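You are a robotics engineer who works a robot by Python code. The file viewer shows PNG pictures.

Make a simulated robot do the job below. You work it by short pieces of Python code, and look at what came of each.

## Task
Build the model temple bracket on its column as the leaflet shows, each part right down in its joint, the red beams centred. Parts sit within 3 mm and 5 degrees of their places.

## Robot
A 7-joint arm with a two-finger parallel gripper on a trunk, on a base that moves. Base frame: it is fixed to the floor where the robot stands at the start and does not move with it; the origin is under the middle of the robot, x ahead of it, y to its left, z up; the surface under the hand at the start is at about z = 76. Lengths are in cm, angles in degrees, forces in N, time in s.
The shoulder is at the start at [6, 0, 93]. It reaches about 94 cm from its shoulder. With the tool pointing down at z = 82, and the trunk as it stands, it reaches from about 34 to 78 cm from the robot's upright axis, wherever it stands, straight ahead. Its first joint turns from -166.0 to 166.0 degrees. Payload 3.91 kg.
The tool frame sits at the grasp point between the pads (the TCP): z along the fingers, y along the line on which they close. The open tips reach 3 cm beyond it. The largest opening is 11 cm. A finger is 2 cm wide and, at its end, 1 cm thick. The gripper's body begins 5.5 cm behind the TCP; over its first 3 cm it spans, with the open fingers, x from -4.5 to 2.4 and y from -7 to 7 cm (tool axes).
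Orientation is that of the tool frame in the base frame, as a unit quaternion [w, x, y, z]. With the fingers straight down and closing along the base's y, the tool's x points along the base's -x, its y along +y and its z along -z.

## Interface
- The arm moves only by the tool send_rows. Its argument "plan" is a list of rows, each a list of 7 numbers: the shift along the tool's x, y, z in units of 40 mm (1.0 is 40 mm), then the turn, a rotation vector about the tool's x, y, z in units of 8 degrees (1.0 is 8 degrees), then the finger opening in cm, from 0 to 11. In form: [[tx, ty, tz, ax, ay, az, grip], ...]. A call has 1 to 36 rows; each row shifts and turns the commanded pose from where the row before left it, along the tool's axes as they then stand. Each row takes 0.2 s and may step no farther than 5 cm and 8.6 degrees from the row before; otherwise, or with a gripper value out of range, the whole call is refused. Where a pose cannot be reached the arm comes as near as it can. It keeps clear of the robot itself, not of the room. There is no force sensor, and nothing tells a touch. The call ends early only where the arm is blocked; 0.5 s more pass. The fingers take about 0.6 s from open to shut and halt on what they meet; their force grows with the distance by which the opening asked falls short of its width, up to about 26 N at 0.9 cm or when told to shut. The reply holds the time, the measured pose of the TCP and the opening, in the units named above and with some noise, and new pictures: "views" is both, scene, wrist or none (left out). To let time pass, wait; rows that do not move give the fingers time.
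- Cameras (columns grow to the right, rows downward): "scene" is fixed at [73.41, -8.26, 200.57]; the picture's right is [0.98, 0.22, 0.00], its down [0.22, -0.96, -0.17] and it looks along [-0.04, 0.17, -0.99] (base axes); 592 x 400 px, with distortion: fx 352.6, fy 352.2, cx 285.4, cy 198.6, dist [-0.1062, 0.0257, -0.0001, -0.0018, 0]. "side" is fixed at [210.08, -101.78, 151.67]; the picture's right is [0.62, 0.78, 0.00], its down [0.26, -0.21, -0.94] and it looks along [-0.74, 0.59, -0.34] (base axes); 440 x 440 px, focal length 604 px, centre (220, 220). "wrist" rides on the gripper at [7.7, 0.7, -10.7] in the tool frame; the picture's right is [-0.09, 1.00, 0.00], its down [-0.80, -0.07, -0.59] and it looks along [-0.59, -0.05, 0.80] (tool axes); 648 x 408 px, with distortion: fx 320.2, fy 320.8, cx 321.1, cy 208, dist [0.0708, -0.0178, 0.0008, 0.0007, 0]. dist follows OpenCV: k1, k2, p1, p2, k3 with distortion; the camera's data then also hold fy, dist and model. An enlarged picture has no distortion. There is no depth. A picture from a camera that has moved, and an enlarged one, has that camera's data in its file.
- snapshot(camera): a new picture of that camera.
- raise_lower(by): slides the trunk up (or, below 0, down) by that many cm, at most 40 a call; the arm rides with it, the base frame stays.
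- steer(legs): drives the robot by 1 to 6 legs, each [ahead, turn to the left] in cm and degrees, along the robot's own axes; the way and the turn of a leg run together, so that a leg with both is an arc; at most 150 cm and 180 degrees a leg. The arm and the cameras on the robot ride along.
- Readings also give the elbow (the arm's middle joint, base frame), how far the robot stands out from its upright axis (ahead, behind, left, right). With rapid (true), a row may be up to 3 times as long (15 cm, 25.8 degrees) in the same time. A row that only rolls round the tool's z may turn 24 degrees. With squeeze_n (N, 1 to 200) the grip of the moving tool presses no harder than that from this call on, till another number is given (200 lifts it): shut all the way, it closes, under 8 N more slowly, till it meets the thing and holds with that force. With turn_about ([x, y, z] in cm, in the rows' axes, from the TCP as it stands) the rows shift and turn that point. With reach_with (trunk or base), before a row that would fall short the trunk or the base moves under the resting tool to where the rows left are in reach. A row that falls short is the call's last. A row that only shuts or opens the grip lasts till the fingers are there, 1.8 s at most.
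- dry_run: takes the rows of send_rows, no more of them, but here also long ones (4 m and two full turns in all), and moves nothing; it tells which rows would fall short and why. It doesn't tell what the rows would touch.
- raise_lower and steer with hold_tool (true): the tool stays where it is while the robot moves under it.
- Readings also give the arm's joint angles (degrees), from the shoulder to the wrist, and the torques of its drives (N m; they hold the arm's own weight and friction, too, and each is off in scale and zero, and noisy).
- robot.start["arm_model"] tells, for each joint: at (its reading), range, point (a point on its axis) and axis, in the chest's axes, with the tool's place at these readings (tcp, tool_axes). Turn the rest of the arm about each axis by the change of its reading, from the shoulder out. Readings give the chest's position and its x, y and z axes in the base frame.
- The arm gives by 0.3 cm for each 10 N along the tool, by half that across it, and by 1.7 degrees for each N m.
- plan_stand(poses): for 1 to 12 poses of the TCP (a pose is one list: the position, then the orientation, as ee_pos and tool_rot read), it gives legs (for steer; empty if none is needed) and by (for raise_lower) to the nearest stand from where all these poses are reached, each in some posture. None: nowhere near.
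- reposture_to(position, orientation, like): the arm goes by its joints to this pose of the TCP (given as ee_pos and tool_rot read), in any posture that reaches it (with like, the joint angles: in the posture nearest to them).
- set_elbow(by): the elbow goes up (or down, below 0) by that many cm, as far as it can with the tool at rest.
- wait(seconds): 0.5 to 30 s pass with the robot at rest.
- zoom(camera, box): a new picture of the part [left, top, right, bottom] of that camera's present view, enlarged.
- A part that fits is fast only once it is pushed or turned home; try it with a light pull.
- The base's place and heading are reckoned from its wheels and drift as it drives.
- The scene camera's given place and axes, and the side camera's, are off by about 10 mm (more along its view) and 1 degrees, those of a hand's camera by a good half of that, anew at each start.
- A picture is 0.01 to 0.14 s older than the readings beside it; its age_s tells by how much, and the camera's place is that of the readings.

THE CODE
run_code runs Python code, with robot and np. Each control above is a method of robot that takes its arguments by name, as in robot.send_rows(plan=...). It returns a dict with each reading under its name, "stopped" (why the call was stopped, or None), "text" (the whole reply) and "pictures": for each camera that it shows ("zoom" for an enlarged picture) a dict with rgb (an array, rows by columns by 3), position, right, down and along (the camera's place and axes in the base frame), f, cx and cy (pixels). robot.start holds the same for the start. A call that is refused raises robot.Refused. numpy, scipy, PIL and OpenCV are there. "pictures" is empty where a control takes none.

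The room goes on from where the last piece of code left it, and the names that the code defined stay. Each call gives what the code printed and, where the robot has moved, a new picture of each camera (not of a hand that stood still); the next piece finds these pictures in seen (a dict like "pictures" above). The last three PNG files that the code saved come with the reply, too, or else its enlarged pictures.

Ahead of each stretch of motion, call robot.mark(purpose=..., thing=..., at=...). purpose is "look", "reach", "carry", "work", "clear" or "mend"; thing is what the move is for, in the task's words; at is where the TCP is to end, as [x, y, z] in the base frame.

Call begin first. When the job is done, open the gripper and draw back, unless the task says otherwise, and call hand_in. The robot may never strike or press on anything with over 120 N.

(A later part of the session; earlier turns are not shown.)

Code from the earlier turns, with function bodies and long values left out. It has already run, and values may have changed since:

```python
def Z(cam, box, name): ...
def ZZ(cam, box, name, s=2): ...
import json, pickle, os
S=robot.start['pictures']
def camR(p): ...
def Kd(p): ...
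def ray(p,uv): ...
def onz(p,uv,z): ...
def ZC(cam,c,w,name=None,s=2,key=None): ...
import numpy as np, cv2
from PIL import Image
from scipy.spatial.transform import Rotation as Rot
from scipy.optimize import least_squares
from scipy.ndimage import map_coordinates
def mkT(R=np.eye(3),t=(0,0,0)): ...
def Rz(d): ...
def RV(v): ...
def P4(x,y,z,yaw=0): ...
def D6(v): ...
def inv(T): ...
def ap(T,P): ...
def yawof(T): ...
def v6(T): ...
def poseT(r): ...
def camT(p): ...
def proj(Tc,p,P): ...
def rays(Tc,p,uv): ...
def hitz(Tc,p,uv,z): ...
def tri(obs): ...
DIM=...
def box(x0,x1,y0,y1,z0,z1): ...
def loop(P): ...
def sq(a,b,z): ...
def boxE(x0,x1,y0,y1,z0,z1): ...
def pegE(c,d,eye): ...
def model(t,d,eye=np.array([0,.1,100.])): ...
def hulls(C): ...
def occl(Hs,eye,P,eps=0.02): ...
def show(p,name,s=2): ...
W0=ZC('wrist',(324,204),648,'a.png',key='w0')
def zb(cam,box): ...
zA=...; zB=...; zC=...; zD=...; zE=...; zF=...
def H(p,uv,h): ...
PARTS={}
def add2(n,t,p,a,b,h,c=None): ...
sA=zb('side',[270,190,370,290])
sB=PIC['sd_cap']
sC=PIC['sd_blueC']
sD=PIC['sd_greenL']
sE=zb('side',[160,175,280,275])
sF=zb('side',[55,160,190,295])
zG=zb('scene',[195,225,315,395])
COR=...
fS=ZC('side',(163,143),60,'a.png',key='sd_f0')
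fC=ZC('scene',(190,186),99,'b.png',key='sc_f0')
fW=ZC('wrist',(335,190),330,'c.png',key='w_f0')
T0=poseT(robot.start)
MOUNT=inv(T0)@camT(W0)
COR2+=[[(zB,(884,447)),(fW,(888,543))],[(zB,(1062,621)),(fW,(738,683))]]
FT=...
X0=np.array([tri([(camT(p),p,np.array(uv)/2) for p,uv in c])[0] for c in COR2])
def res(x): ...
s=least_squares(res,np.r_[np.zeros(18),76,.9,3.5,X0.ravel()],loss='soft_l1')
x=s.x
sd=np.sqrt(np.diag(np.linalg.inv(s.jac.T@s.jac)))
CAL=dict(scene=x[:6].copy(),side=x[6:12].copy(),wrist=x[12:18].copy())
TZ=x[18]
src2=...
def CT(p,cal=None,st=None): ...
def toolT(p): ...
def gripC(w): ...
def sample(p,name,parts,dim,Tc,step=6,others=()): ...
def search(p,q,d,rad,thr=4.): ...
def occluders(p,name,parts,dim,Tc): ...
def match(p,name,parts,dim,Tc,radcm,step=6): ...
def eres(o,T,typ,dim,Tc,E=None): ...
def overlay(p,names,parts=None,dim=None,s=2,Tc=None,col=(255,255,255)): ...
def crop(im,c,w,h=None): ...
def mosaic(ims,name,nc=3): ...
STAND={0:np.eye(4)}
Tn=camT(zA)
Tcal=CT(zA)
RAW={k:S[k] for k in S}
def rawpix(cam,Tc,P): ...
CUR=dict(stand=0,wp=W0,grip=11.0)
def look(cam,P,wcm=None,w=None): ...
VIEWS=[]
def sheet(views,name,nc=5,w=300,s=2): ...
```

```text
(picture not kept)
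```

```python
import time
DK={'bs':['W','H','nw','Ls','ps','ph','pr'],'bl':['W','H','nw','Ll','pl','ph','pr'],'gs':['W','H','nw','Lgs','pg','ph','pr'],'gl':['W','H','nw','Lg','pg'],
'y':['yS','yL','yB','y1','y2','y3','yc'],'o':['oS','yB','y1','y2','o3','oc'],'cap':['cS','cB','c1','c2','c3','cc'],'r':['rL','rW','rH'],'col':['B','Bh','tS','t0','t1','cr']}
def bundle0(views,rad,its=2):
    global TZ
    obs=[o for o in (match(p,k,PARTS,DIM,CT(p),rad) for p,k in views) if o]
    dk=sorted({a for v in DK.values() for a in v}); names=list(PARTS)
    ix={('c',c):6*i for i,c in enumerate(['scene','side','wrist'])}; n=18; ix['tz']=n; n+=1
    for a in dk: ix[a]=n; n+=1
    for k in names: ix[('p',k)]=n; n+=3
    for it in range(its):
        A=np.zeros((n,n)); b=np.zeros(n); tot=[]
        for o in obs:
            pt=PARTS[o['name']]; T=pt['T']; Tc=CT(o['p']); cam=o['p']['cam']; eye=ap(inv(T),Tc[:3,3]); E=model(pt['t'],DIM,eye)[1]
            r=eres(o,T,pt['t'],DIM,Tc,E); J=[];I=[]; e=1e-3
            for j in range(6):
                c=dict(CAL); c[cam]=CAL[cam]+e*np.eye(6)[j]; J.append((eres(o,T,pt['t'],DIM,CT(o['p'],c),E)-r)/e); I.append(ix[('c',cam)]+j)
            for j,d in enumerate([P4(e,0,0),P4(0,e,0),P4(0,0,0,e),P4(0,0,e)]):
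                J.append((eres(o,T@d,pt['t'],DIM,Tc,E)-r)/e); I.append(ix[('p',o['name'])]+j if j<3 else ix['tz'])
            for a in DK[pt['t']]:
                d=dict(DIM); d[a]+=e; J.append((eres(o,T,pt['t'],d,Tc)-r)/e); I.append(ix[a])
            J=np.array(J).T; sg=max(.5,.02*o['sc']); w=o['w']/(1+(r/sg)**2)/sg**2*min(1,30/len(r))
            A[np.ix_(I,I)]+=J.T@(J*w[:,None]); b[I]-=J.T@(w*r); tot.append(np.median(abs(r))/o['sc'])
        def pr(i,v,s): A[i,i]+=1/s**2; b[i]-=v/s**2
        for c in('scene','side','wrist'):
            sg=[.4,.4,.6,.4,.4,.4] if c=='wrist' else [.7,.7,1.2,.6,.6,.6]
            for j in range(6): pr(ix[('c',c)]+j,CAL[c][j],sg[j])
        pr(ix['tz'],TZ-76,.5)
        for a in dk: pr(ix[a],0,.3)
        for k in names:
            for j in range(3): pr(ix[('p',k)]+j,0,[1,1,10][j])
        for (sx,sy),c in FT:
            P=ap(T0,[sx*.95,sy*5.5,3.])
            for p,uv in c:
                cam=p['cam']; r=proj(CT(p),p,P)-np.array(uv)/2; J=[]
                for j in range(6):
                    cc=dict(CAL); cc[cam]=CAL[cam]+1e-3*np.eye(6)[j]; J.append((proj(CT(p,cc),p,P)-np.array(uv)/2-r)/1e-3)
                J=np.array(J).T/1.5; I=ix[('c',cam)]+np.arange(6); A[np.ix_(I,I)]+=J.T@J; b[I]-=J.T@r/1.5
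        dx=np.linalg.solve(A,b)
        for c in CAL: CAL[c]=CAL[c]+dx[ix[('c',c)]:][:6]
        TZ+=dx[ix['tz']]
        for a in dk: DIM[a]+=dx[ix[a]]
        for k in names:
            v=dx[ix[('p',k)]:][:3]; PARTS[k]['T']=PARTS[k]['T']@P4(v[0],v[1],dx[ix['tz']],v[2])
    print('med res cm',np.round(np.mean(tot),3),'TZ',round(TZ,2))
t=time.time()
for rad in(.25,.18,.12,.1): bundle0(VIEWS,rad)
print(time.time()-t); print({k:round(float(v),3) for k,v in DIM.items()}); print(CAL)
for k,o in PARTS.items(): print(k,o['T'][:3,3],round(yawof(o['T']),1))
ims=[overlay(p,[k],s=1) for p,k in VIEWS if p['cam']=='wrist' and k in('y6','o1','gS','y5')]
mosaic(ims,'a.png',2)
ims=[crop(overlay(p,[k],s=2),proj(CT(p),p,ap(PARTS[k]['T'],[0,0,10 if k=='col' else 1.5]))*2,520) for p,k in VIEWS if p['cam']=='side' and k in('cap','bC','o2','col','y7','gL')]
mosaic(ims,'b.png',3)
```

```text
med res cm 0.044 TZ 76.08
med res cm 0.026 TZ 76.16
med res cm 0.02 TZ 76.17
med res cm 0.018 TZ 76.16
9.774845123291016
{'W': 1.771, 'H': 2.555, 'nw': 1.803, 'Ls': 14.427, 'Ll': 22.338, 'Lg': 22.338, 'Lgs': 14.419, 'ps': 5.935, 'pl': 9.889, 'pg': 5.932, 'ph': 0.751, 'pr': 0.281, 'ch': 0.15, 'eh': 1.1, 'el': 2.2, 'yS': 3.068, 'yL': 3.065, 'yB': 2.229, 'y1': 0.742, 'y2': 1.252, 'y3': 1.921, 'yc': 1.763, 'oS': 3.059, 'oc': 1.88, 'o3': 1.951, 'cS': 5.509, 'cB': 3.959, 'c1': 1.168, 'c2': 2.34, 'c3': 3.694, 'cc': 1.859, 'rL': 25.65, 'rW': 1.691, 'rH': 2.14, 'rs': 0.8, 'B': 14.755, 'Bh': 2.429, 'tS': 1.589, 't0': 10.879, 't1': 12.156, 'cr': 2.253}
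{'scene': array([-0.04, -0.13,  1.18,  1.04, -0.64, -0.46]), 'side': array([ 0.17,  0.08,  2.48, -0.62, -0.23, -0.41]), 'wrist': array([-0.44, -0.76, -0.07, -0.65,  0.08,  0.17])}
y1 [24.27 36.09 76.16] -61.9
y2 [32.72 39.6  76.16] -21.7
bA [33.03 33.91 76.16] 21.3
o1 [57.83 39.17 76.16] 43.1
y3 [61.87 34.01 76.16] 2.8
r1 [38.95 12.16 76.16] -86.9
gS [58.77 21.41 76.16] -75.2
y4 [64.4  26.1  76.16] -32.9
y5 [65.93 19.31 76.16] -50.2
y6 [53.79  6.62 76.16] -116.6
r2 [73.04 55.54 76.16] 23.1
col [82.29 34.58 76.16] 8.6
bB [87.91  9.43 76.16] -68.9
bL [106.29  13.33  76.16] -53.9
cap [91.26 -7.28 76.16] 8.0
y8 [111.95  -1.63  76.16] 38.8
y7 [ 80.72 -15.91  76.16] 33.2
bC [ 88.94 -22.26  76.16] -72.5
o2 [ 83.55 -26.24  76.16] 5.1
r3 [ 42.46 -21.61  76.16] -66.9
gL [ 51.78 -31.54  76.16] -69.4
at 0 s; pictures: a.png, b.png
```

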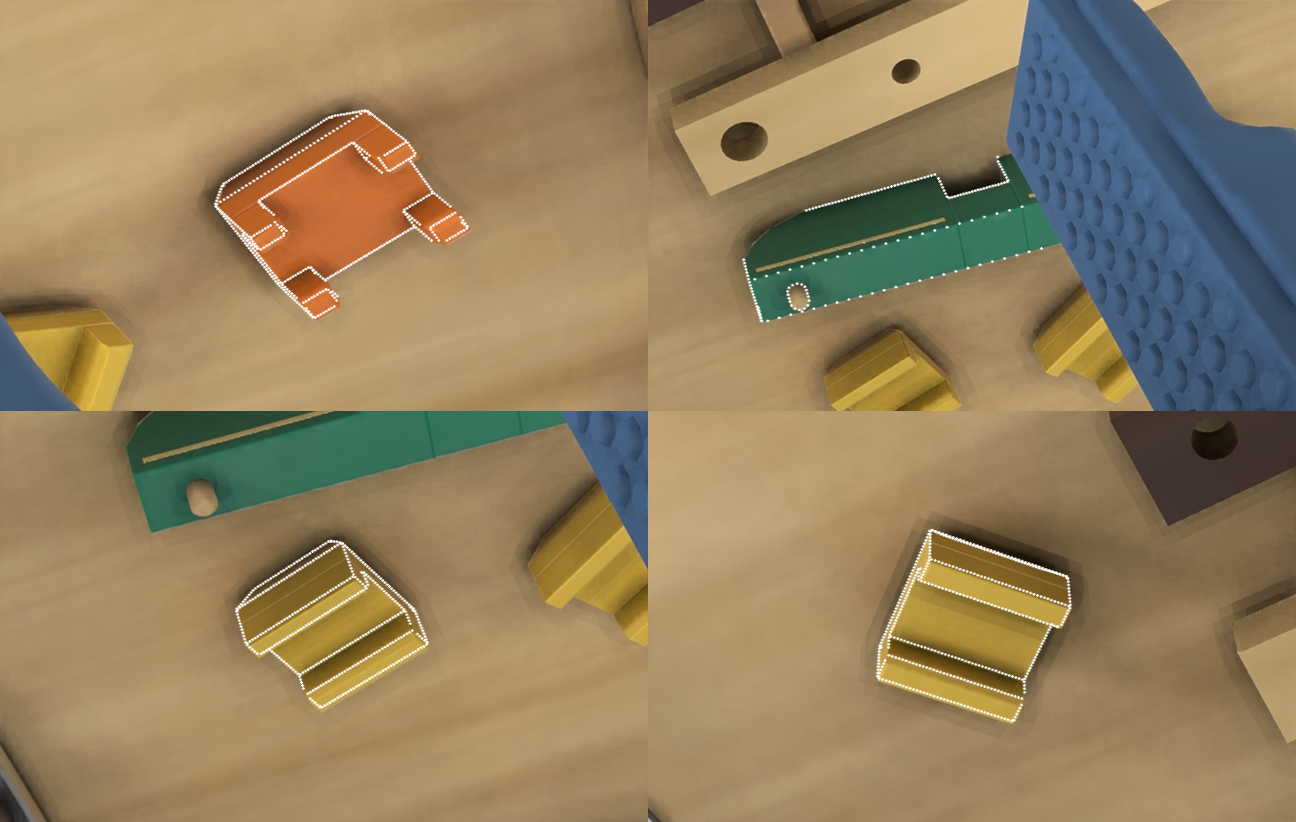

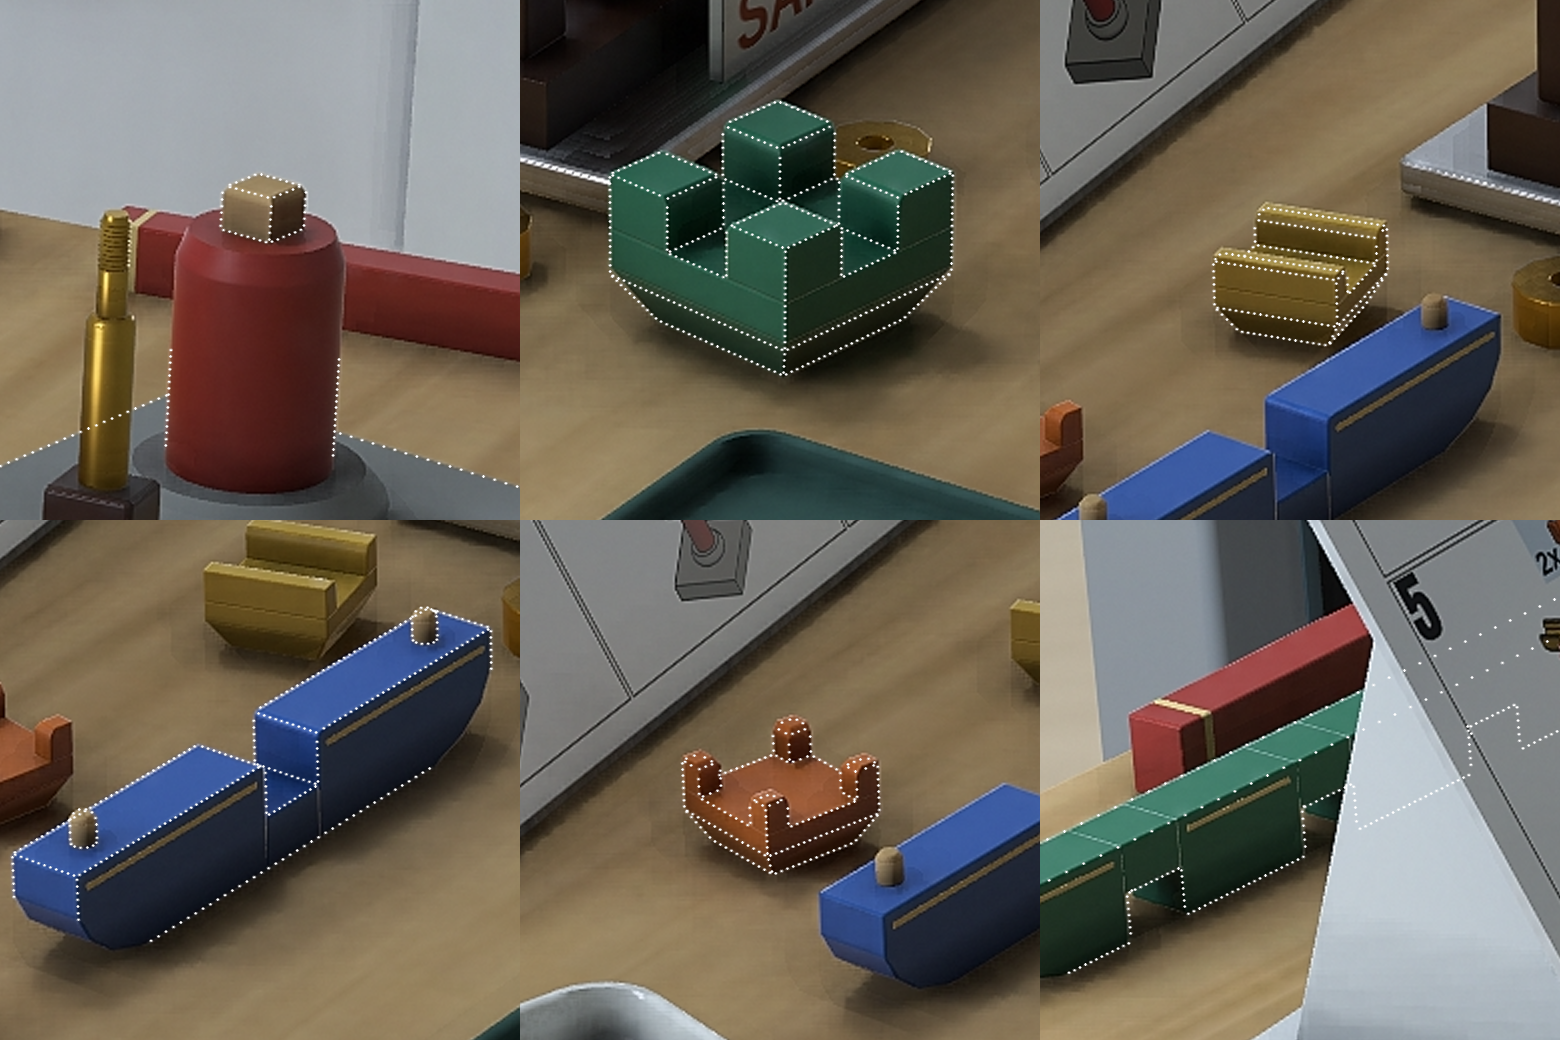

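```python
rc=ZZ('scene',[20,140,200,280],'a.png'); rc['cam']='scene'
rs=ZZ('side',[30,150,130,290],'b.png'); rs['cam']='side'
rb=ZZ('side',[20,300,140,420],'c.png'); rb['cam']='side'
```

```text
at 0 s; pictures: a.png, b.png, c.png
```

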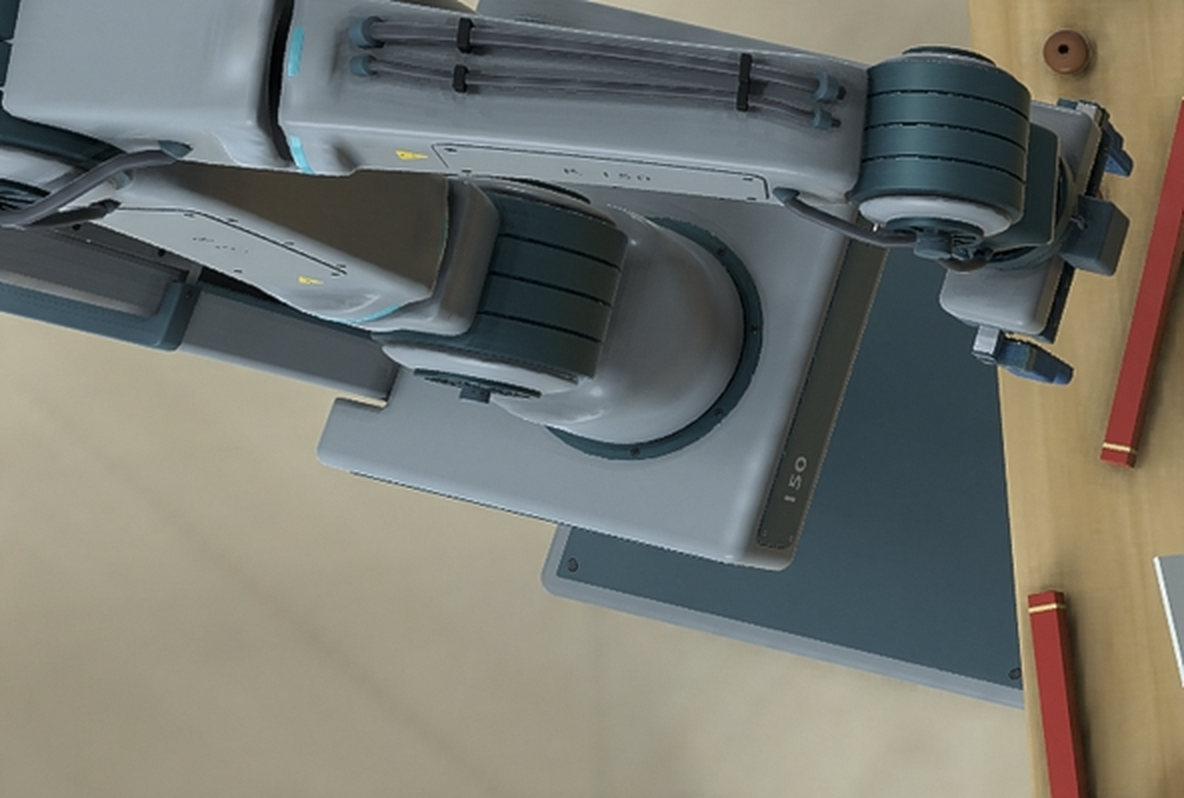

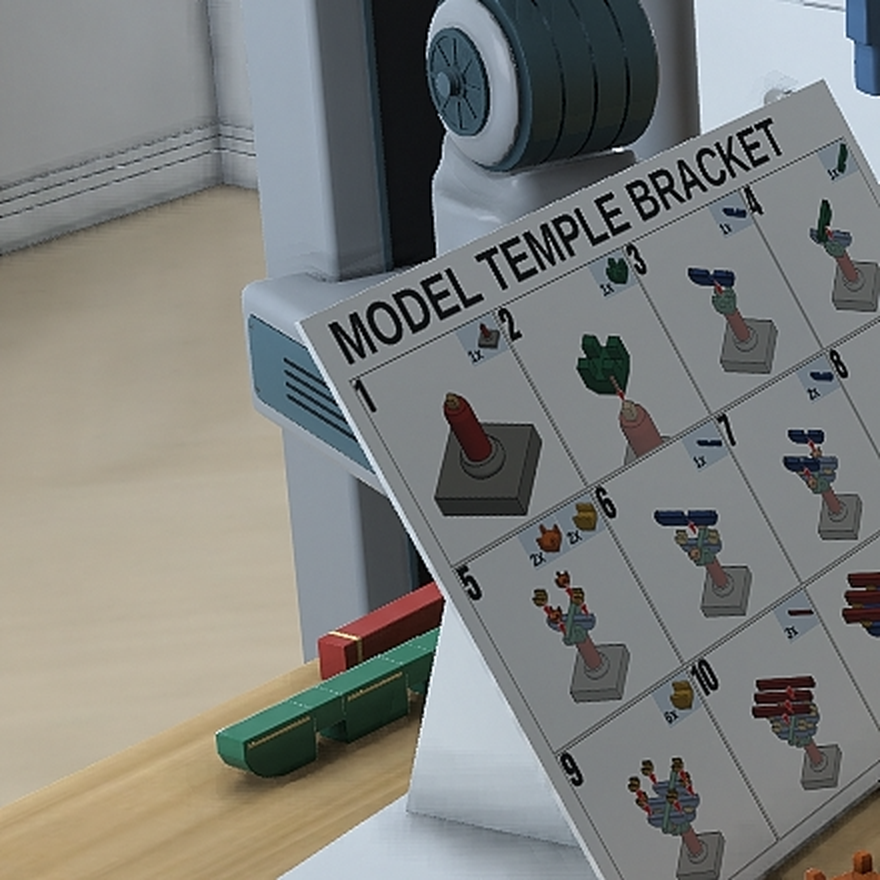

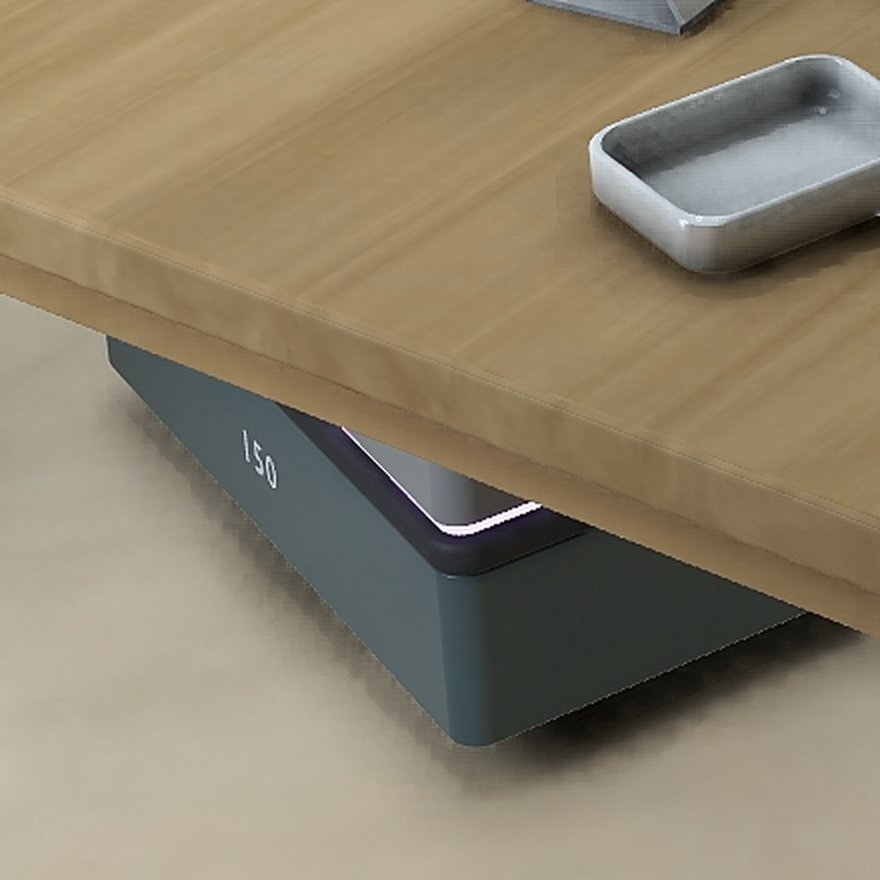

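```python
def T2(*o):
    X,e=tri([(CT(p),p,np.array(uv)/2) for p,uv in o]); return X,np.round(e,2)
def HZ(p,uv,z): return hitz(CT(p),p,np.array(uv,float)/2,z)
def HY(p,uv,y):
    Tc=CT(p); v=rays(Tc,p,np.array(uv,float)/2); o=Tc[:3,3]; return o+v*((y-o[1])/v[:,1])[:,None]
X,e=T2((rc,(318,463)),(rs,(242,290))); print('shelf rear right top',X,e)
print('shelf bottom',HY(rs,[(254,412),(384,497)],X[1]))
print('shelf front right top',HZ(rc,[(748,568),(832,255),(385,402)],X[2]))
print('shelf front bottom',HY(rc,[(790,572)],X[1]))
print('column front-right', HY(rs,[(340,272),(362,600),(268,272)],-8))
print('base',HZ(rb,[(470,750),(110,365)],2), HZ(rc,[(540,592)],25))
LF=[T2((zF,(527,32)),(sF,(564,16)))[0],T2((zG,(546,781)),(sF,(12,272)))[0]]; print('leaflet top',LF)
print('leaflet foot',HZ(W0,[(370,257),(570,467),(0,538)],TZ+.2))
TB=np.r_[HZ(zA,[(42,278)],TZ),HZ(zC,[(848,35)],TZ),HZ(zF,[(435,790)],TZ),HZ(zD,[(1157,795)],TZ)]; print('table',TB)
d=TB[2]-TB[0]; TH=np.degrees(np.arctan2(d[1],d[0]))+90; print(TH)
UV=P4(0,0,0,-TH)
print(ap(UV,TB)); print(ap(UV,LF)); print(ap(UV,HZ(W0,[(370,257),(570,467),(0,538)],TZ+.2)))
for k,o in PARTS.items(): print(k,ap(UV,o['T'][:3,3])[:2],round(yawof(o['T'])-TH,1))
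OB={}
OB['rods']=[T2(*c)[0] for c in COR[11:13]]
OB['postN']=T2((zD,(738,92)),(sA,(208,165)))[0]; OB['postS']=T2((zD,(818,528)),(sE,(767,467)))[0]
OB['nutN']=T2((zD,(247,151)),(sE,(514,233)))[0]; OB['nutS']=T2((zD,(313,590)),(sE,(272,362)))[0]
for k,v in OB.items(): print(k,np.array(v),ap(UV,v))
print('rod block',ap(UV,HZ(zA,[(692,254),(955,165),(992,262),(733,349)],TZ+3.6)))
```

```text
shelf rear right top [-11.64 -12.59  76.72] [0.04 0.04]
shelf bottom [[-11.53 -12.59  68.6 ]
 [  7.34 -12.59  68.6 ]]
shelf front right top [[ 18.02 -12.67  76.72]
 [ 17.06   8.47  76.72]
 [ -8.76  -7.78  76.72]]
shelf front bottom [[ 17.17 -12.59  68.33]]
column front-right [[ -6.92  -8.    78.21]
 [ -8.01  -8.    55.68]
 [-18.39  -8.    75.29]]
base [[ 21.36 -19.45   2.  ]
 [-26.34 -19.87   2.  ]] [[-23.28 -21.15  25.  ]]
leaflet top [array([ 49.9 ,  -6.29, 102.39]), array([ 69.72, -42.9 , 102.2 ])]
leaflet foot [[ 46.16  -8.28  76.36]
 [ 62.74   0.48  76.36]
 [ 65.93 -44.4   76.36]]
table [[ 16.76  38.    76.16]
 [ 93.75  67.55  76.16]
 [ 49.84 -47.68  76.16]
 [122.43  -6.9   76.16]]
21.114980186392245
[[ 29.32  29.41  76.16]
 [111.79  29.25  76.16]
 [ 29.32 -62.44  76.16]
 [111.73 -50.54  76.16]]
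[[ 44.28 -23.85 102.39]
 [ 49.59 -65.14 102.2 ]]
[[ 40.08 -24.35  76.36]
 [ 58.7  -22.15  76.36]
 [ 45.5  -65.17  76.36]]
y1 [35.64 24.93] -83.0
y2 [44.79 25.15] -42.8
bA [43.03 19.73] 0.2
o1 [68.06 15.71] 22.0
y3 [69.97  9.44] -18.3
r1 [40.72 -2.68] -108.1
gS [62.54 -1.2 ] -96.3
y4 [69.48  1.15] -54.0
y5 [68.46 -5.73] -71.3
y6 [ 52.56 -13.2 ] -137.7
r2 [88.14 25.5 ] 2.0
col [89.22  2.61] -12.5
bB [ 85.41 -22.87] -90.0
bL [103.95 -25.86] -75.0
cap [ 82.5  -39.67] -13.1
y8 [103.85 -41.85] 17.7
y7 [ 69.57 -43.92] 12.1
bC [ 74.95 -52.81] -93.6
o2 [ 68.48 -54.58] -16.1
r3 [ 31.83 -35.45] -88.0
gL [ 36.95 -48.07] -90.5
rods [[54.08 47.46 91.81]
 [48.23 42.98 91.83]] [[67.55 24.79 91.81]
 [60.48 22.72 91.83]]
postN [93.33 17.68 94.09] [ 93.43 -17.12  94.09]
postS [100.01   0.35  94.07] [ 93.42 -35.7   94.07]
nutN [73.41 10.42 93.95] [ 72.24 -16.72  93.95]
nutS [80.15 -6.94 93.98] [ 72.27 -35.34  93.98]
rod block [[57.79 24.76 79.76]
 [69.35 27.22 79.76]
 [70.32 22.62 79.76]
 [59.01 20.27 79.76]]
at 0 s; pictures: none, as the robot has not moved
```

```python
src3=r'''
R0=np.diag([-1.,1,-1])
def TP(p): # x,y,z,yaw,tilt (world) -> 4x4
    return mkT(Rz(p[3])@R0@RV([0,p[4] if len(p)>4 else 0,0]),p[:3])
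def tipP(x,y,z,yaw,tilt=0):
    T=TP([x,y,z,yaw,tilt]); return np.r_[np.array([x,y,z])-3*T[:3,2],yaw,tilt]
def rounded(P,rad):
    P=[np.array(p,float) for p in P]; out=[P[0]]
    def line(b):
        a=out[-1]; n=max(1,int(np.linalg.norm(b-a)/.05)); out.extend(a+(b-a)*t for t in np.linspace(0,1,n+1)[1:])
    for i in range(1,len(P)-1):
        a,b,c=P[i-1:i+2]; la,lc=np.linalg.norm(b-a),np.linalg.norm(c-b); r=rad[i-1] if hasattr(rad,'__len__') else (rad,rad)
        ra=min(r[0],la*(1 if i==1 else .5)); rc=min(r[1],lc*(1 if i==len(P)-2 else .5))
        s=b+(a-b)*ra/la; e=b+(c-b)*rc/lc; line(s)
        for t in np.linspace(0,1,max(3,int((ra+rc)/.05)))[1:]: out.append((1-t)**2*s+2*t*(1-t)*b+t*t*e)
    line(P[-1]); return np.array(out)
def path(Ta,Tb,via=(),rad=8,g0=None,g1=None,s0=0,s1=0,v0=.6,v1=.6,vmax=4.6,acc=1.0,dyaw=None,gs=None):
    D=rounded([Ta[:3,3]]+list(via)+[Tb[:3,3]],rad); s=np.r_[0,np.cumsum(np.linalg.norm(np.diff(D,axis=0),axis=1))]; S=max(s[-1],1e-6)
    if len(D)<20: D=np.linspace(D[0],D[-1],20); s=np.linspace(0,S,20)
    Rd=Tb[:3,:3]@Ta[:3,:3].T; y=np.degrees(np.arctan2(Tb[1,1],Tb[0,1])-np.arctan2(Ta[1,1],Ta[0,1])); y=(y+180)%360-180
    if dyaw is not None: y+=360*np.round((dyaw-y)/360)
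    rv=np.degrees(Rot.from_matrix((Rz(y)@Ta[:3,:3]).T@Tb[:3,:3]).as_rotvec())
    u=np.clip((s-s0)/max(S-s0-s1,1e-6),0,1); f=.5*u+.5*u*u*(3-2*u); ang=np.hypot(y,np.linalg.norm(rv))
    v=np.minimum(vmax,np.minimum(np.sqrt(v0**2+2*acc*s),np.sqrt(v1**2+2*acc*(S-s))))
    c=np.r_[0,np.cumsum(np.maximum(np.diff(s)/v[1:],np.diff(f)*ang/8.2))]; n=max(1,int(np.ceil(c[-1]))); out=[]
    for t in np.linspace(0,c[-1],n+1)[1:]:
        ff=np.interp(t,c,f); ss=np.interp(t,c,s); gg=ff if gs is None else np.clip((ss-gs[0])/(gs[1]-gs[0]),0,1)
        out.append((mkT(Rz(y*ff)@Ta[:3,:3]@RV(rv*ff),[np.interp(t,c,D[:,i]) for i in range(3)]),g0+(g1-g0)*gg))
    return out
def torows(Ta,seq):
    rows=[]
    for T,g in seq:
        d=v6(inv(Ta)@T); rows.append([float(v) for v in np.r_[d[:3]/4,d[3:]/8,g]]); Ta=T
    return rows
def handB(g):
    B=[(-2.6,2.6,-6.1,6.1,-11.2,-5.5),(-5.3,-2.4,-2.1,2.1,-11.4,-6.3),(2.4,10,-2.,3.2,-14.5,-9),(-4.5,4.5,-4.8,4.8,-25,-11.2)]
    for s in(-1,1):
        a=sorted([s*g/2,s*(g/2+1)]); b=sorted([s*g/2,s*(g/2+1.6)]); B+=[(-1,1,a[0],a[1],0,3),(-1.1,1.1,b[0],b[1],-7,0.2)]
    return B
def boxpts(b,st=.7):
    ax=[np.linspace(b[2*i],b[2*i+1],max(2,int((b[2*i+1]-b[2*i])/st)+1)) for i in range(3)]
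    G=np.stack(np.meshgrid(*ax,indexing='ij'),-1); m=np.ones(G.shape[:3],bool); m[1:-1,1:-1,1:-1]=False; return G[m]
def partB(t):
    V=np.concatenate(model(t,DIM)[0]); lo,hi=V.min(0),V.max(0)
    if t in('bs','bl','gs'): hi[2]+=.75
    if t=='col': return [(-7.4,7.4,-7.4,7.4,0,2.5),(-4,4,-4,4,0,3.8),(-2.3,2.3,-2.3,2.3,0,10.9),(-.8,.8,-.8,.8,0,12.2)]
    return [(lo[0],hi[0],lo[1],hi[1],lo[2],hi[2])]
def bdist(T,b,P):
    Q=ap(inv(T),P); b=np.array(b); return np.linalg.norm(np.maximum(np.maximum(b[::2]-Q,Q-b[1::2]),0),axis=1).min()
def clear(seq,skip=(),held=None,shelf=None,top=4):
    obs=[(k,T,b) for k,T,b in OBST]+[(k,o['T'],b) for k,o in PARTS.items() if k not in skip and(held is None or k!=held[0]) for b in partB(o['t'])]
    if shelf is not None: obs.append(('shelf',shelf,(-12,18,-12.8,12.8,-24.6,-16.2)))
    best={}
    for i,(T,g) in enumerate(seq):
        P=[ap(T,np.concatenate([boxpts(b) for b in handB(g)]))]
        if held: P.append(ap(T@held[1],boxpts(partB(PARTS[held[0]]['t'])[0])))
        for j,Q in enumerate(P):
            for k,To,b in obs:
                d=bdist(To,b,Q); kk=k+('/held' if j else '')
                if d<best.get(kk,(9e9,))[0]: best[kk]=(round(float(d),1),i)
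    return sorted(best.items(),key=lambda e:e[1])[:top]
'''
open('tk3.py','w').write(src3); exec(src3)
iUV=inv(UV)
gus=ap(UV,HZ(W0,[(290,344),(68,507)],TZ+.3)); print(gus)
a,b=LF; ex=(b-a); ex[2]=0; ex/=np.linalg.norm(ex); bot=np.array([62.74,0.48,76.2]); ez=a-bot; ez-=ex*(ez@ex); Lz=np.linalg.norm(ez); ez/=Lz
TL=mkT(np.c_[ex,np.cross(ez,ex),ez],bot); TLf=mkT(np.c_[ex,np.cross([0,0,1],ex),[0,0,1]],bot)
print(ap(inv(TLf),ap(iUV,gus)),ap(inv(TLf),LF))
OBST=[('leaflet',TL,(-.3,42,-.5,.5,0,Lz)),('sample',iUV,(70.6,73.9,-37.4,-14.7,76,94.2)),('sampleBase',iUV,(68,77,-37.4,-14.7,76,81)),
('postN',iUV,(92.2,94.6,-18.3,-15.9,76,88)),('postN',iUV,(92.8,94,-17.7,-16.5,76,94.3)),('postS',iUV,(92.2,94.6,-36.9,-34.5,76,88)),('postS',iUV,(92.8,94,-36.3,-35.1,76,94.3)),('frame',iUV,(89,98,-37.6,-15.2,76,79)),
('rodblock',iUV@P4(64.1,23.7,0,13),(-6,6,-2.4,2.4,76,80)),('rods',iUV@P4(64,23.75,0,16),(-4,4,-.4,.4,76,92)),('planks',P4(48.5,21.3,0,-66.5),(-11.2,11.2,-5,5,76,78.9))]
for g in ap(inv(TLf),ap(iUV,gus)): OBST.append(('gusset',TLf,(g[0]-.3,g[0]+.3,g[1],-8,76-76.2,21)))
LOG=[]
def after(r,pic=True):
    global LAST
    LAST=r; CUR['grip']=r['grip_width']
    p=r['pictures'].get('wrist') or robot.snapshot(camera='wrist')['pictures']['wrist']
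    p['cam']='wrist'; p['stand']=CUR['stand']; CUR['wp']=p; CUR['meas']=toolT(p)
    LOG.append(dict(r={k:v for k,v in r.items() if k!='pictures'},cam=camT(p),cmd=CUR.get('cmd'),stand=CUR['stand']))
    print('t',r['time_s'],'stopped',r['stopped'],'ee',r['ee_pos'],'grip',r['grip_width'],'q',r['joint angles'],'chest',r['chest position'])
robot.mark(purpose='reach',thing='green cap block',at=[91.3,-7.3,80.2])
r=robot.raise_lower(by=18); after(r); print(r['text'])
```

```text
[[ 42.33 -32.44  76.46]
 [ 45.57 -57.3   76.46]]
[[  8.12 -17.55   0.26]
 [ 33.18 -17.5    0.26]] [[ -0.16 -14.52  26.19]
 [ 41.47 -14.52  26.  ]]
t 2.8 stopped None ee [40.69, 8.04, 119.18] grip 11.01 q [-4.0, -3.3, 8.6, 114.7, 0.5, 68.6, 12.4] chest [0.08, -0.15, 110.91]
time_s: 2.8
ee_pos: [40.69, 8.04, 119.18]
tool_rot: [-0.001, 0.0, 1.0, 0.001]
grip_width: 11.01
joint angles: [-4.0, -3.3, 8.6, 114.7, 0.5, 68.6, 12.4]
joint torques: [-0.32, -9.12, -1.5, -6.71, -0.13, 0.06, 0.0]
elbow: [7.59, 0.77, 149.25]
trunk travel left (down, up): [-55.5, 5.5]
robot x, y, heading: [0.0, 0.11, -0.0]
stands out: [45.3, 25.0, 25.8, 25.8]
chest position: [0.08, -0.15, 110.91]
chest axes: [[1.0, 0.0, 0.0], [0.0, 1.0, -0.0001], [0.0, 0.0001, 1.0]]
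at 3 s; pictures: scene, wrist, side
```

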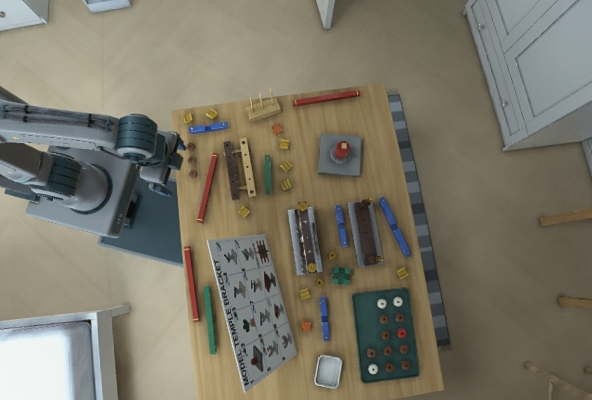

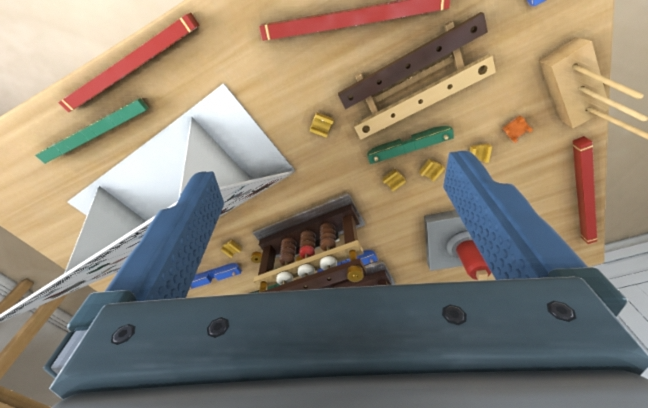

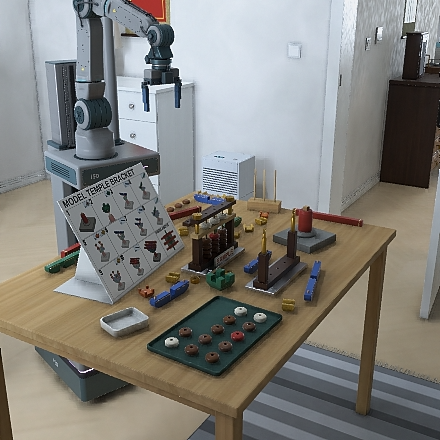

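```python
src4=r'''
NOISE={}
def CT(p,cal=None,st=None,nz=None):
    cal=cal or CAL; T=camT(p)
    if p['cam']=='wrist':
        nz=NOISE.get(p.get('k',0),np.zeros(6)) if nz is None else nz
        T=(STAND[p.get('stand',0)] if st is None else st)@T@inv(MOUNT)@D6(nz)@MOUNT
    return T@D6(cal[p['cam']])
def look(cam,P,wcm=None,w=None):
    base=dict(CUR['wp'] if cam=='wrist' else RAW[cam]); base['cam']=cam; base['stand']=CUR['stand']; base['k']=len(LOG); Tc=CT(base)
    c=rawpix(cam,Tc,P)[0]; Wd,Hd={'scene':(592,400),'side':(440,440),'wrist':(648,408)}[cam]
    if w is None: w=max(wcm*RAW[cam]['f']/((np.array(P)-Tc[:3,3])@Tc[:3,2]),Wd/6.0)
    w=min(w,Wd); h=w*Hd/Wd; c=np.clip(c,[w/2,h/2],[Wd-w/2,Hd-h/2])
    p=robot.zoom(camera=cam,box=[float(max(0,c[0]-w/2)),float(max(0,c[1]-h/2)),float(min(Wd,c[0]+w/2)),float(min(Hd,c[1]+h/2))])['pictures']['zoom']
    p['cam']=cam; p['stand']=CUR['stand']; p['grip']=CUR['grip']; p['k']=len(LOG); p['tool']=STAND[CUR['stand']]@toolT(CUR['wp'])
    return p
def inview(names,minfrac=.45):
    b=dict(CUR['wp']); b['k']=len(LOG); Tc=CT(b); b['tool']=STAND[CUR['stand']]@toolT(CUR['wp']); b['grip']=CUR['grip']; out=[]
    ob=[hulls([ap(T,box(*bb))]) for k,T,bb in OBST if k in('leaflet','sample','gusset')]
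    for k in names:
        if (PARTS[k]['T'][:3,3]-Tc[:3,3])@Tc[:3,2]<3: continue
        big=dict(b); big['cx']=b['cx']+2000; big['cy']=b['cy']+2000; big['rgb']=np.broadcast_to(np.zeros(1,np.uint8),(4408,4648,3))
        n0=len(sample(big,k,PARTS,DIM,Tc,4)[0]); n=len(sample(b,k,PARTS,DIM,Tc,4,occluders(b,k,PARTS,DIM,Tc)+ob)[0])
        if n0 and n/n0>minfrac: out.append(k)
    return out
SZ={'y':9,'o':9,'cap':14,'bs':22,'gs':22,'bl':32,'gl':32,'r':36,'col':30}
def wviews(names):
    return [(look('wrist',ap(PARTS[k]['T'],[0,0,5 if k=='col' else 1.2]),SZ[PARTS[k]['t']]),k) for k in names]
def bundle(obs,its=2,freedim=True,verbose=True):
    global TZ
    dk=sorted({a for v in DK.values() for a in v}); names=list(HOME)
    ix={('c',c):6*i for i,c in enumerate(['scene','side','wrist'])}; n=18; ix['tz']=n; n+=1
    for a in dk: ix[a]=n; n+=1
    for k in names: ix[('p',k)]=n; n+=3
    ks=sorted({o['p'].get('k',0) for o in obs if o['p']['cam']=='wrist'})
    for k in ks: ix[('n',k)]=n; n+=6; NOISE.setdefault(k,np.zeros(6))
    for k in STAND: ix[('s',k)]=n; n+=6
    for it in range(its):
        A=np.zeros((n,n)); b=np.zeros(n); tot=[]
        for o in obs:
            p=o['p']; t=PARTS[o['name']]['t']; T=HOME[o['name']]; Tc=CT(p); cam=p['cam']; E=model(t,DIM,ap(inv(T),Tc[:3,3]))[1]
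            r=eres(o,T,t,DIM,Tc,E); J=[];I=[]; e=1e-3
            for j in range(6):
                d=e*np.eye(6)[j]; c=dict(CAL); c[cam]=CAL[cam]+d; J.append((eres(o,T,t,DIM,CT(p,c),E)-r)/e); I.append(ix[('c',cam)]+j)
                if cam=='wrist':
                    k=p.get('k',0); s=p.get('stand',0)
                    J.append((eres(o,T,t,DIM,CT(p,nz=NOISE[k]+d),E)-r)/e); I.append(ix[('n',k)]+j)
                    J.append((eres(o,T,t,DIM,CT(p,st=STAND[s]@D6(d)),E)-r)/e); I.append(ix[('s',s)]+j)
            for j,d in enumerate([P4(e,0,0),P4(0,e,0),P4(0,0,0,e),P4(0,0,e)]):
                J.append((eres(o,T@d,t,DIM,Tc,E)-r)/e); I.append(ix[('p',o['name'])]+j if j<3 else ix['tz'])
            if freedim:
                for a in DK[t]:
                    d=dict(DIM); d[a]+=e; J.append((eres(o,T,t,d,Tc)-r)/e); I.append(ix[a])
            J=np.array(J).T; sg=max(.5,.02*o['sc']); w=o['w']/(1+(r/sg)**2)/sg**2*min(1,20/len(r))
            A[np.ix_(I,I)]+=J.T@(J*w[:,None]); b[I]-=J.T@(w*r); tot.append(np.median(abs(r))/o['sc'])
        def pr(i,v,s): A[i,i]+=1/s**2; b[i]-=v/s**2
        for c in('scene','side','wrist'):
            sg=[.4,.4,.6,.4,.4,.4] if c=='wrist' else [.7,.7,1.5,.6,.6,.6]
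            for j in range(6): pr(ix[('c',c)]+j,CAL[c][j],sg[j])
        pr(ix['tz'],TZ-76,.5)
        for a in dk: pr(ix[a],0,.3)
        for k in names:
            for j in range(3): pr(ix[('p',k)]+j,0,[1,1,10][j])
        for k in ks:
            for j in range(6): pr(ix[('n',k)]+j,NOISE[k][j],NSIG[j])
        for k in STAND:
            v=v6(STAND[k]); sg=[1e-3]*6 if k==0 else [3,3,.02,.02,.02,3]
            for j in range(6): pr(ix[('s',k)]+j,v[j],sg[j])
        for (sx,sy),c in FT:
            P=ap(T0,[sx*.95,sy*5.5,3.])
            for p,uv in c:
                cam=p['cam']; f=lambda cc:proj(camT(p)@D6(cc),p,P)-np.array(uv)/2; r=f(CAL[cam])
                J=np.array([(f(CAL[cam]+1e-3*np.eye(6)[j])-r)/1e-3 for j in range(6)]).T/2; I=ix[('c',cam)]+np.arange(6); A[np.ix_(I,I)]+=J.T@J; b[I]-=J.T@r/2
        dx=np.linalg.solve(A,b)
        for c in CAL: CAL[c]=CAL[c]+dx[ix[('c',c)]:][:6]
        TZ+=dx[ix['tz']]
        for a in dk: DIM[a]+=dx[ix[a]]
        for k in ks: NOISE[k]=NOISE[k]+dx[ix[('n',k)]:][:6]
        for k in STAND: STAND[k]=STAND[k]@D6(dx[ix[('s',k)]:][:6])
        for k in names:
            v=dx[ix[('p',k)]:][:3]; HOME[k]=HOME[k]@P4(v[0],v[1],dx[ix['tz']],v[2])
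            if k not in MOVED: PARTS[k]['T']=HOME[k]
    if verbose:
        sd=np.sqrt(np.diag(np.linalg.inv(A))); print('res',np.round(np.mean(tot),3),'TZ',round(TZ,2),'wrist',CAL['wrist'],'sd',sd[12:19])
def addviews(V,rads=(.3,.15,.08),freedim=False):
    for rad in rads:
        new=[o for o in (match(p,k,PARTS,DIM,CT(p),rad) for p,k in V) if o]
        bundle(OBS+new,1,freedim,rad==rads[-1])
    OBS.extend(new); print([(o['name'],round(float(np.median(abs(eres(o,HOME[o['name']],PARTS[o['name']]['t'],DIM,CT(o['p']))))/o['sc']),3)) for o in new])
'''
open('tk4.py','w').write(src4); exec(src4)
NSIG=[.05,.05,.05,.1,.1,.1]
HOME={k:o['T'].copy() for k,o in PARTS.items()}; MOVED=set()
OBS=[o for o in (match(p,k,PARTS,DIM,CT(p),.08) for p,k in VIEWS) if o]
vis=inview(list(PARTS)); print(vis)
V1=wviews(vis); t=time.time(); addviews(V1,(.5,.3,.15,.1),True); print(time.time()-t, NOISE, CAL, DIM['ps'])
mosaic([overlay(p,[k],s=1) for p,k in V1],'a.png',3)
```

```text
['o1', 'y3', 'r1', 'gS', 'y4', 'y5', 'y6', 'r2', 'col', 'y7', 'bC', 'r3', 'gL']
res 0.019 TZ 76.02 wrist [-0.43 -0.72 -0.07 -0.54  0.07  0.18] sd [0.04 0.03 0.05 0.08 0.1  0.11 0.07]
[('o1', 0.022), ('y3', 0.016), ('r1', 0.023), ('gS', 0.005), ('y4', 0.023), ('y5', 0.028), ('y6', 0.02), ('r2', 0.015), ('col', 0.019), ('y7', 0.035), ('bC', 0.011), ('r3', 0.026), ('gL', 0.052)]
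6.109815359115601 {0: array([ 0.04, -0.02, -0.05, -0.04, -0.01, -0.01]), 1: array([-0.03, -0.  ,  0.03,  0.03, -0.04,  0.03])} {'scene': array([-0.1 , -0.01,  0.65,  1.08, -0.56, -0.45]), 'side': array([ 0.14,  0.17,  1.39, -0.63, -0.19, -0.41]), 'wrist': array([-0.43, -0.72, -0.07, -0.54,  0.07,  0.18])} 5.964244873177998
at 3 s; pictures: none, as the robot has not moved
```

```python
def arc(T,L,a):
    r=np.radians(a); c=L if abs(a)<1e-6 else 2*L/r*np.sin(r/2)
    return T@P4(c*np.cos(r/2),c*np.sin(r/2),0,a)
B0=P4(0,.11,0); B1=arc(B0,22.5,11.1); B2=arc(B1,13.2,10); print(v6(UV@B1),v6(UV@B2))
def dry(Bs,pose,label):
    Tt=B0@inv(Bs)@TP(pose); Ta=CUR['meas']; Tu=Tt.copy(); Tu[2,3]=max(Tt[2,3]+1,112)
    mid=path(Ta,Tu,g0=5,g1=5); k=max(1,len(mid)//8); seq=mid[k-1::k]+[(Tu,5),(Tt,5)]
    r=robot.dry_run(plan=torows(Ta,seq)); print(label,Tt[:3,3],'->',r['text'].replace('\n',' | ')[:330])
def pk(k,yaw,h=.5,tilt=0): c=PARTS[k]['T'][:3,3]; return tipP(c[0],c[1],TZ+h,yaw,tilt)
TC=PARTS['col']['T']
def cp(x,y,h,yaw,tilt=0): c=ap(TC,[x,y,h]); return tipP(*c,yaw,tilt)
dry(B1,pk('y6',-116.6),'y6'); dry(B1,pk('y6',-26.6),'y6b'); dry(B1,pk('cap',98),'cap'); dry(B1,pk('o2',95),'o2'); dry(B1,pk('bA',21.3),'bA'); dry(B1,cp(5.9,0,22,8.6),'far orange')
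dry(B2,pk('y4',-32.9),'y4'); dry(B2,pk('y1',118),'y1'); dry(B2,pk('bL',126),'bL'); dry(B2,pk('y8',38.8),'y8'); dry(B2,pk('y8',38.8,.5,-15),'y8t'); dry(B2,pk('y8',38.8,.5,15),'y8t+'); dry(B2,pk('gL',-69.4),'gL'); dry(B2,pk('r3',-66.9),'r3')
```

```text
[ 21.68  -5.93   0.     0.     0.   -10.01] [34.81 -7.08  0.    0.    0.   -0.01]
y6 [31.71 -1.7  79.52] -> would fall short: row 10 (row 10: joint 4 at its end (1 is at the shoulder); short by 22.0 cm and 0.0 degrees; another posture of the arm reaches the last pose; with reach_with the robot looks for a place from which the rows are in reach)
y6b [31.71 -1.7  79.52] -> would fall short: row 10 (row 10: joint 4 at its end (1 is at the shoulder); short by 21.9 cm and 0.0 degrees; the last pose is in reach with the trunk moved by 5.0 cm; with reach_with the robot looks for a place from which the rows are in reach)
cap [ 65.96 -22.68  79.52] -> every row is in reach
o2 [ 54.68 -39.89  79.52] -> every row is in reach
bA [16.52 29.25 79.52] -> would fall short: row 13 (row 13: the arm would meet the robot's body; short by 15.9 cm and 0.0 degrees; the last pose is in reach with the trunk moved by 5.0 cm; with reach_with the robot looks for a place from which the rows are in reach)
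far orange [ 71.13  20.11 101.02] -> every row is in reach
y4 [34.79  8.4  79.52] -> every row is in reach
y1 [ 0.78 32.3  79.52] -> would fall short: row 10 (row 10: the arm would meet the robot's body; short by 3.7 cm and 0.0 degrees; the last pose is in reach with the trunk moved by -5.0 cm; with reach_with the robot looks for a place from which the rows are in reach)
bL [ 69.45 -18.76  79.52] -> every row is in reach
y8 [ 69.35 -34.85  79.52] -> would fall short: row 14, 15, 16, 17 (row 14: the arm is stretched; short by 1.7 cm and 0.0 degrees; another posture of the arm reaches the last pose; with reach_with the robot looks for a place from which the rows are in reach)
y8t [ 68.61 -35.08  79.42] -> every row is in reach
y8t+ [ 70.09 -34.61  79.42] -> would fall short: row 12, 13, 14, 15, 16, 17 (row 12: the arm is stretched; short by 1.5 cm and 1.0 degrees; no clear posture reaches the last pose from here; it does with the base 10.0 cm ahead and 0.0 to the left and the trunk moved by -15.0; it does with the tool turned by [-13.0, -26.0, 5.0] degrees about the base axes; with
gL [  2.08 -41.08  79.52] -> every row is in reach
r3 [ -3.06 -28.4   79.52] -> every row is in reach
at 3 s; pictures: scene, wrist, side
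```

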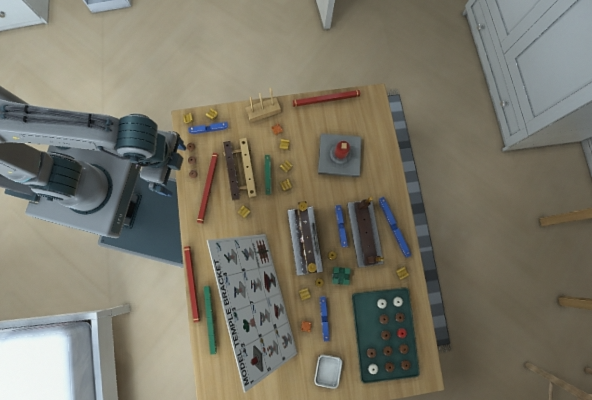

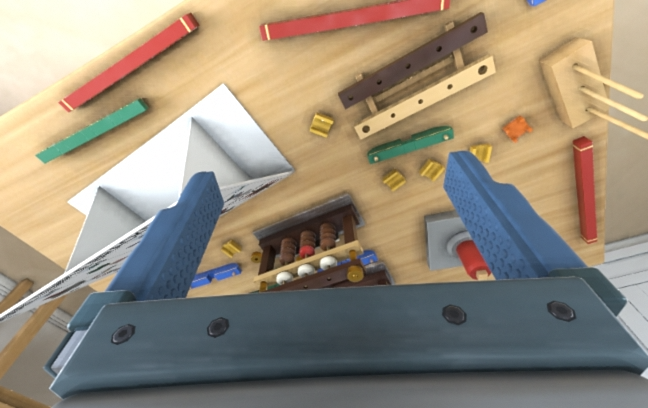

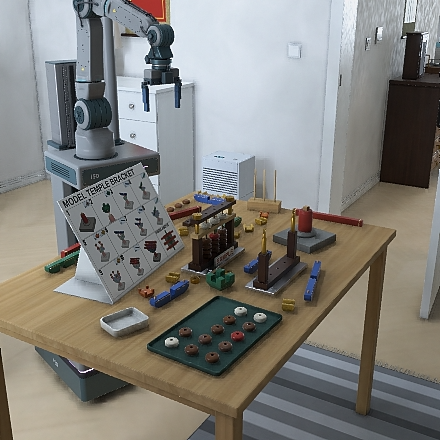

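```python
def dry2(Bs,pose,label,frm=None,zv=104):
    M=B0@inv(Bs); Tt=M@TP(pose); Ta=CUR['meas']; frm=frm if frm is not None else cp(0,0,24,98.6)
    Tm=M@TP(frm); Tu=Tt.copy(); Tu[2,3]=Tt[2,3]+5
    d=Tm[:3,3]-Tu[:3,3]; d[2]=0; d/=np.linalg.norm(d)
    s1=path(Ta,Tm,g0=5,g1=5); s2=path(Tm,Tu,via=[np.r_[(Tu[:3,3]+4*d)[:2],Tu[2,3]+9]],g0=5,g1=5,dyaw=pose[3]-frm[3])
    seq=s1[::-1][::3][::-1]+s2+[(Tt,5)]
    if len(seq)>36: seq=s1[::-1][::3][::-1]+s2[::-1][::2][::-1]+[(Tt,5)]
    r=robot.dry_run(plan=torows(Ta,seq)); print(label,Tt[:3,3],len(seq),'->',r['text'].replace('\n',' | ')[:170])
for L in (21,):
    B1=arc(B0,L,11.1); B2=arc(B1,35.7-L,10); print(v6(UV@B1),ap(UV@B1,[6,0,0]),v6(UV@B2))
    for y in(63.4,153.4,-26.6,-116.6): dry2(B1,pk('y6',y),'y6 %d'%y,cp(0,0,22,8.6))
    for y in(21.3,201.3): dry2(B1,pk('bA',y),'bA %d'%y)
    dry2(B1,cp(5.9,0,16,8.6),'far o',cp(0,0,24,8.6)); dry2(B1,pk('cap',98),'cap'); dry2(B1,pk('o2',95),'o2')
    for y in(28,118,208): dry2(B2,pk('y1',y),'y1 %d'%y)
    for y in(-21.7,68.3,158.3): dry2(B2,pk('y2',y),'y2 %d'%y)
    for y in(-32.9,147.1): dry2(B2,pk('y4',y),'y4 %d'%y)
    for y in(-66.9,113.1): dry2(B2,pk('r3',y),'r3 %d'%y)
    for y in(-69.4,110.6): dry2(B2,pk('gL',y),'gL %d'%y)
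```

```text
[ 20.24  -5.52   0.     0.     0.   -10.01] [26.15 -6.57  0.  ] [34.86 -6.81  0.    0.    0.   -0.01]
y6 63 [33.2  -1.85 79.52] 19 -> every row is in reach
y6 153 [33.2  -1.85 79.52] 26 -> every row is in reach
y6 -26 [33.2  -1.85 79.52] 19 -> every row is in reach
y6 -116 [33.2  -1.85 79.52] 24 -> every row is in reach
bA 21 [18.01 29.1  79.52] 22 -> every row is in reach
bA 201 [18.01 29.1  79.52] 23 -> every row is in reach
far o [72.62 19.97 95.02] 11 -> every row is in reach
cap [ 67.45 -22.83  79.52] 21 -> every row is in reach
o2 [ 56.17 -40.03  79.52] 24 -> every row is in reach
y1 28 [ 0.73 32.03 79.52] 23 -> would fall short: row 16, 17, 18, 19, 20, 21, 22, 23 (row 16: the arm would meet the robot's body; short by 3.3 cm and 4.0 degrees; another posture of the arm reaches the
y1 118 [ 0.73 32.03 79.52] 23 -> would fall short: row 14, 15, 16, 17, 18, 19, 20, 21, 22, 23 (row 14: the arm would meet the robot's body; short by 2.7 cm and 1.0 degrees; the last pose is in reach with
y1 208 [ 0.73 32.03 79.52] 24 -> would fall short: row 15, 16, 17, 18, 19, 20, 21, 22, 23, 24 (row 15: the arm would meet the robot's body; short by 2.0 cm and 4.0 degrees; another posture of the arm rea
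y2 -21 [ 9.92 32.26 79.52] 24 -> would fall short: row 18, 19, 20, 21, 22, 23, 24 (row 18: the arm would meet the robot's body; short by 2.5 cm and 6.0 degrees; another posture of the arm reaches the las
y2 68 [ 9.92 32.26 79.52] 21 -> every row is in reach
y2 158 [ 9.92 32.26 79.52] 21 -> would fall short: row 14, 15, 16, 17, 18, 19, 20, 21 (row 14: the arm would meet the robot's body; short by 0.7 cm and 1.0 degrees; another posture of the arm reaches the
y4 -32 [34.74  8.13 79.52] 23 -> every row is in reach
y4 147 [34.74  8.13 79.52] 15 -> every row is in reach
r3 -66 [ -3.11 -28.67  79.52] 30 -> would fall short: row 14, 15, 16, 17, 18, 19, 20, 21, 22, 23, 24, 25, 26, 27, 28, 29, 30 (row 14: joint 4 at its end (1 is at the shoulder); short by 3.0 cm and 8.0 degre
r3 113 [ -3.11 -28.67  79.52] 25 -> would fall short: row 12, 13, 14, 15, 16, 17, 18, 19, 20, 21, 22, 23, 24, 25 (row 12: joint 4 at its end (1 is at the shoulder); short by 1.2 cm and 0.0 degrees; another 
gL -69 [  2.03 -41.35  79.52] 30 -> would fall short: row 18 (row 18: joint 4 at its end (1 is at the shoulder); short by 3.0 cm and 8.0 degrees; another posture of the arm reaches the last pose; with reach
gL 110 [  2.03 -41.35  79.52] 26 -> would fall short: row 15 (row 15: joint 4 at its end (1 is at the shoulder); short by 1.2 cm and 0.0 degrees; another posture of the arm reaches the last pose; with reach
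at 3 s; pictures: scene, wrist, side
```

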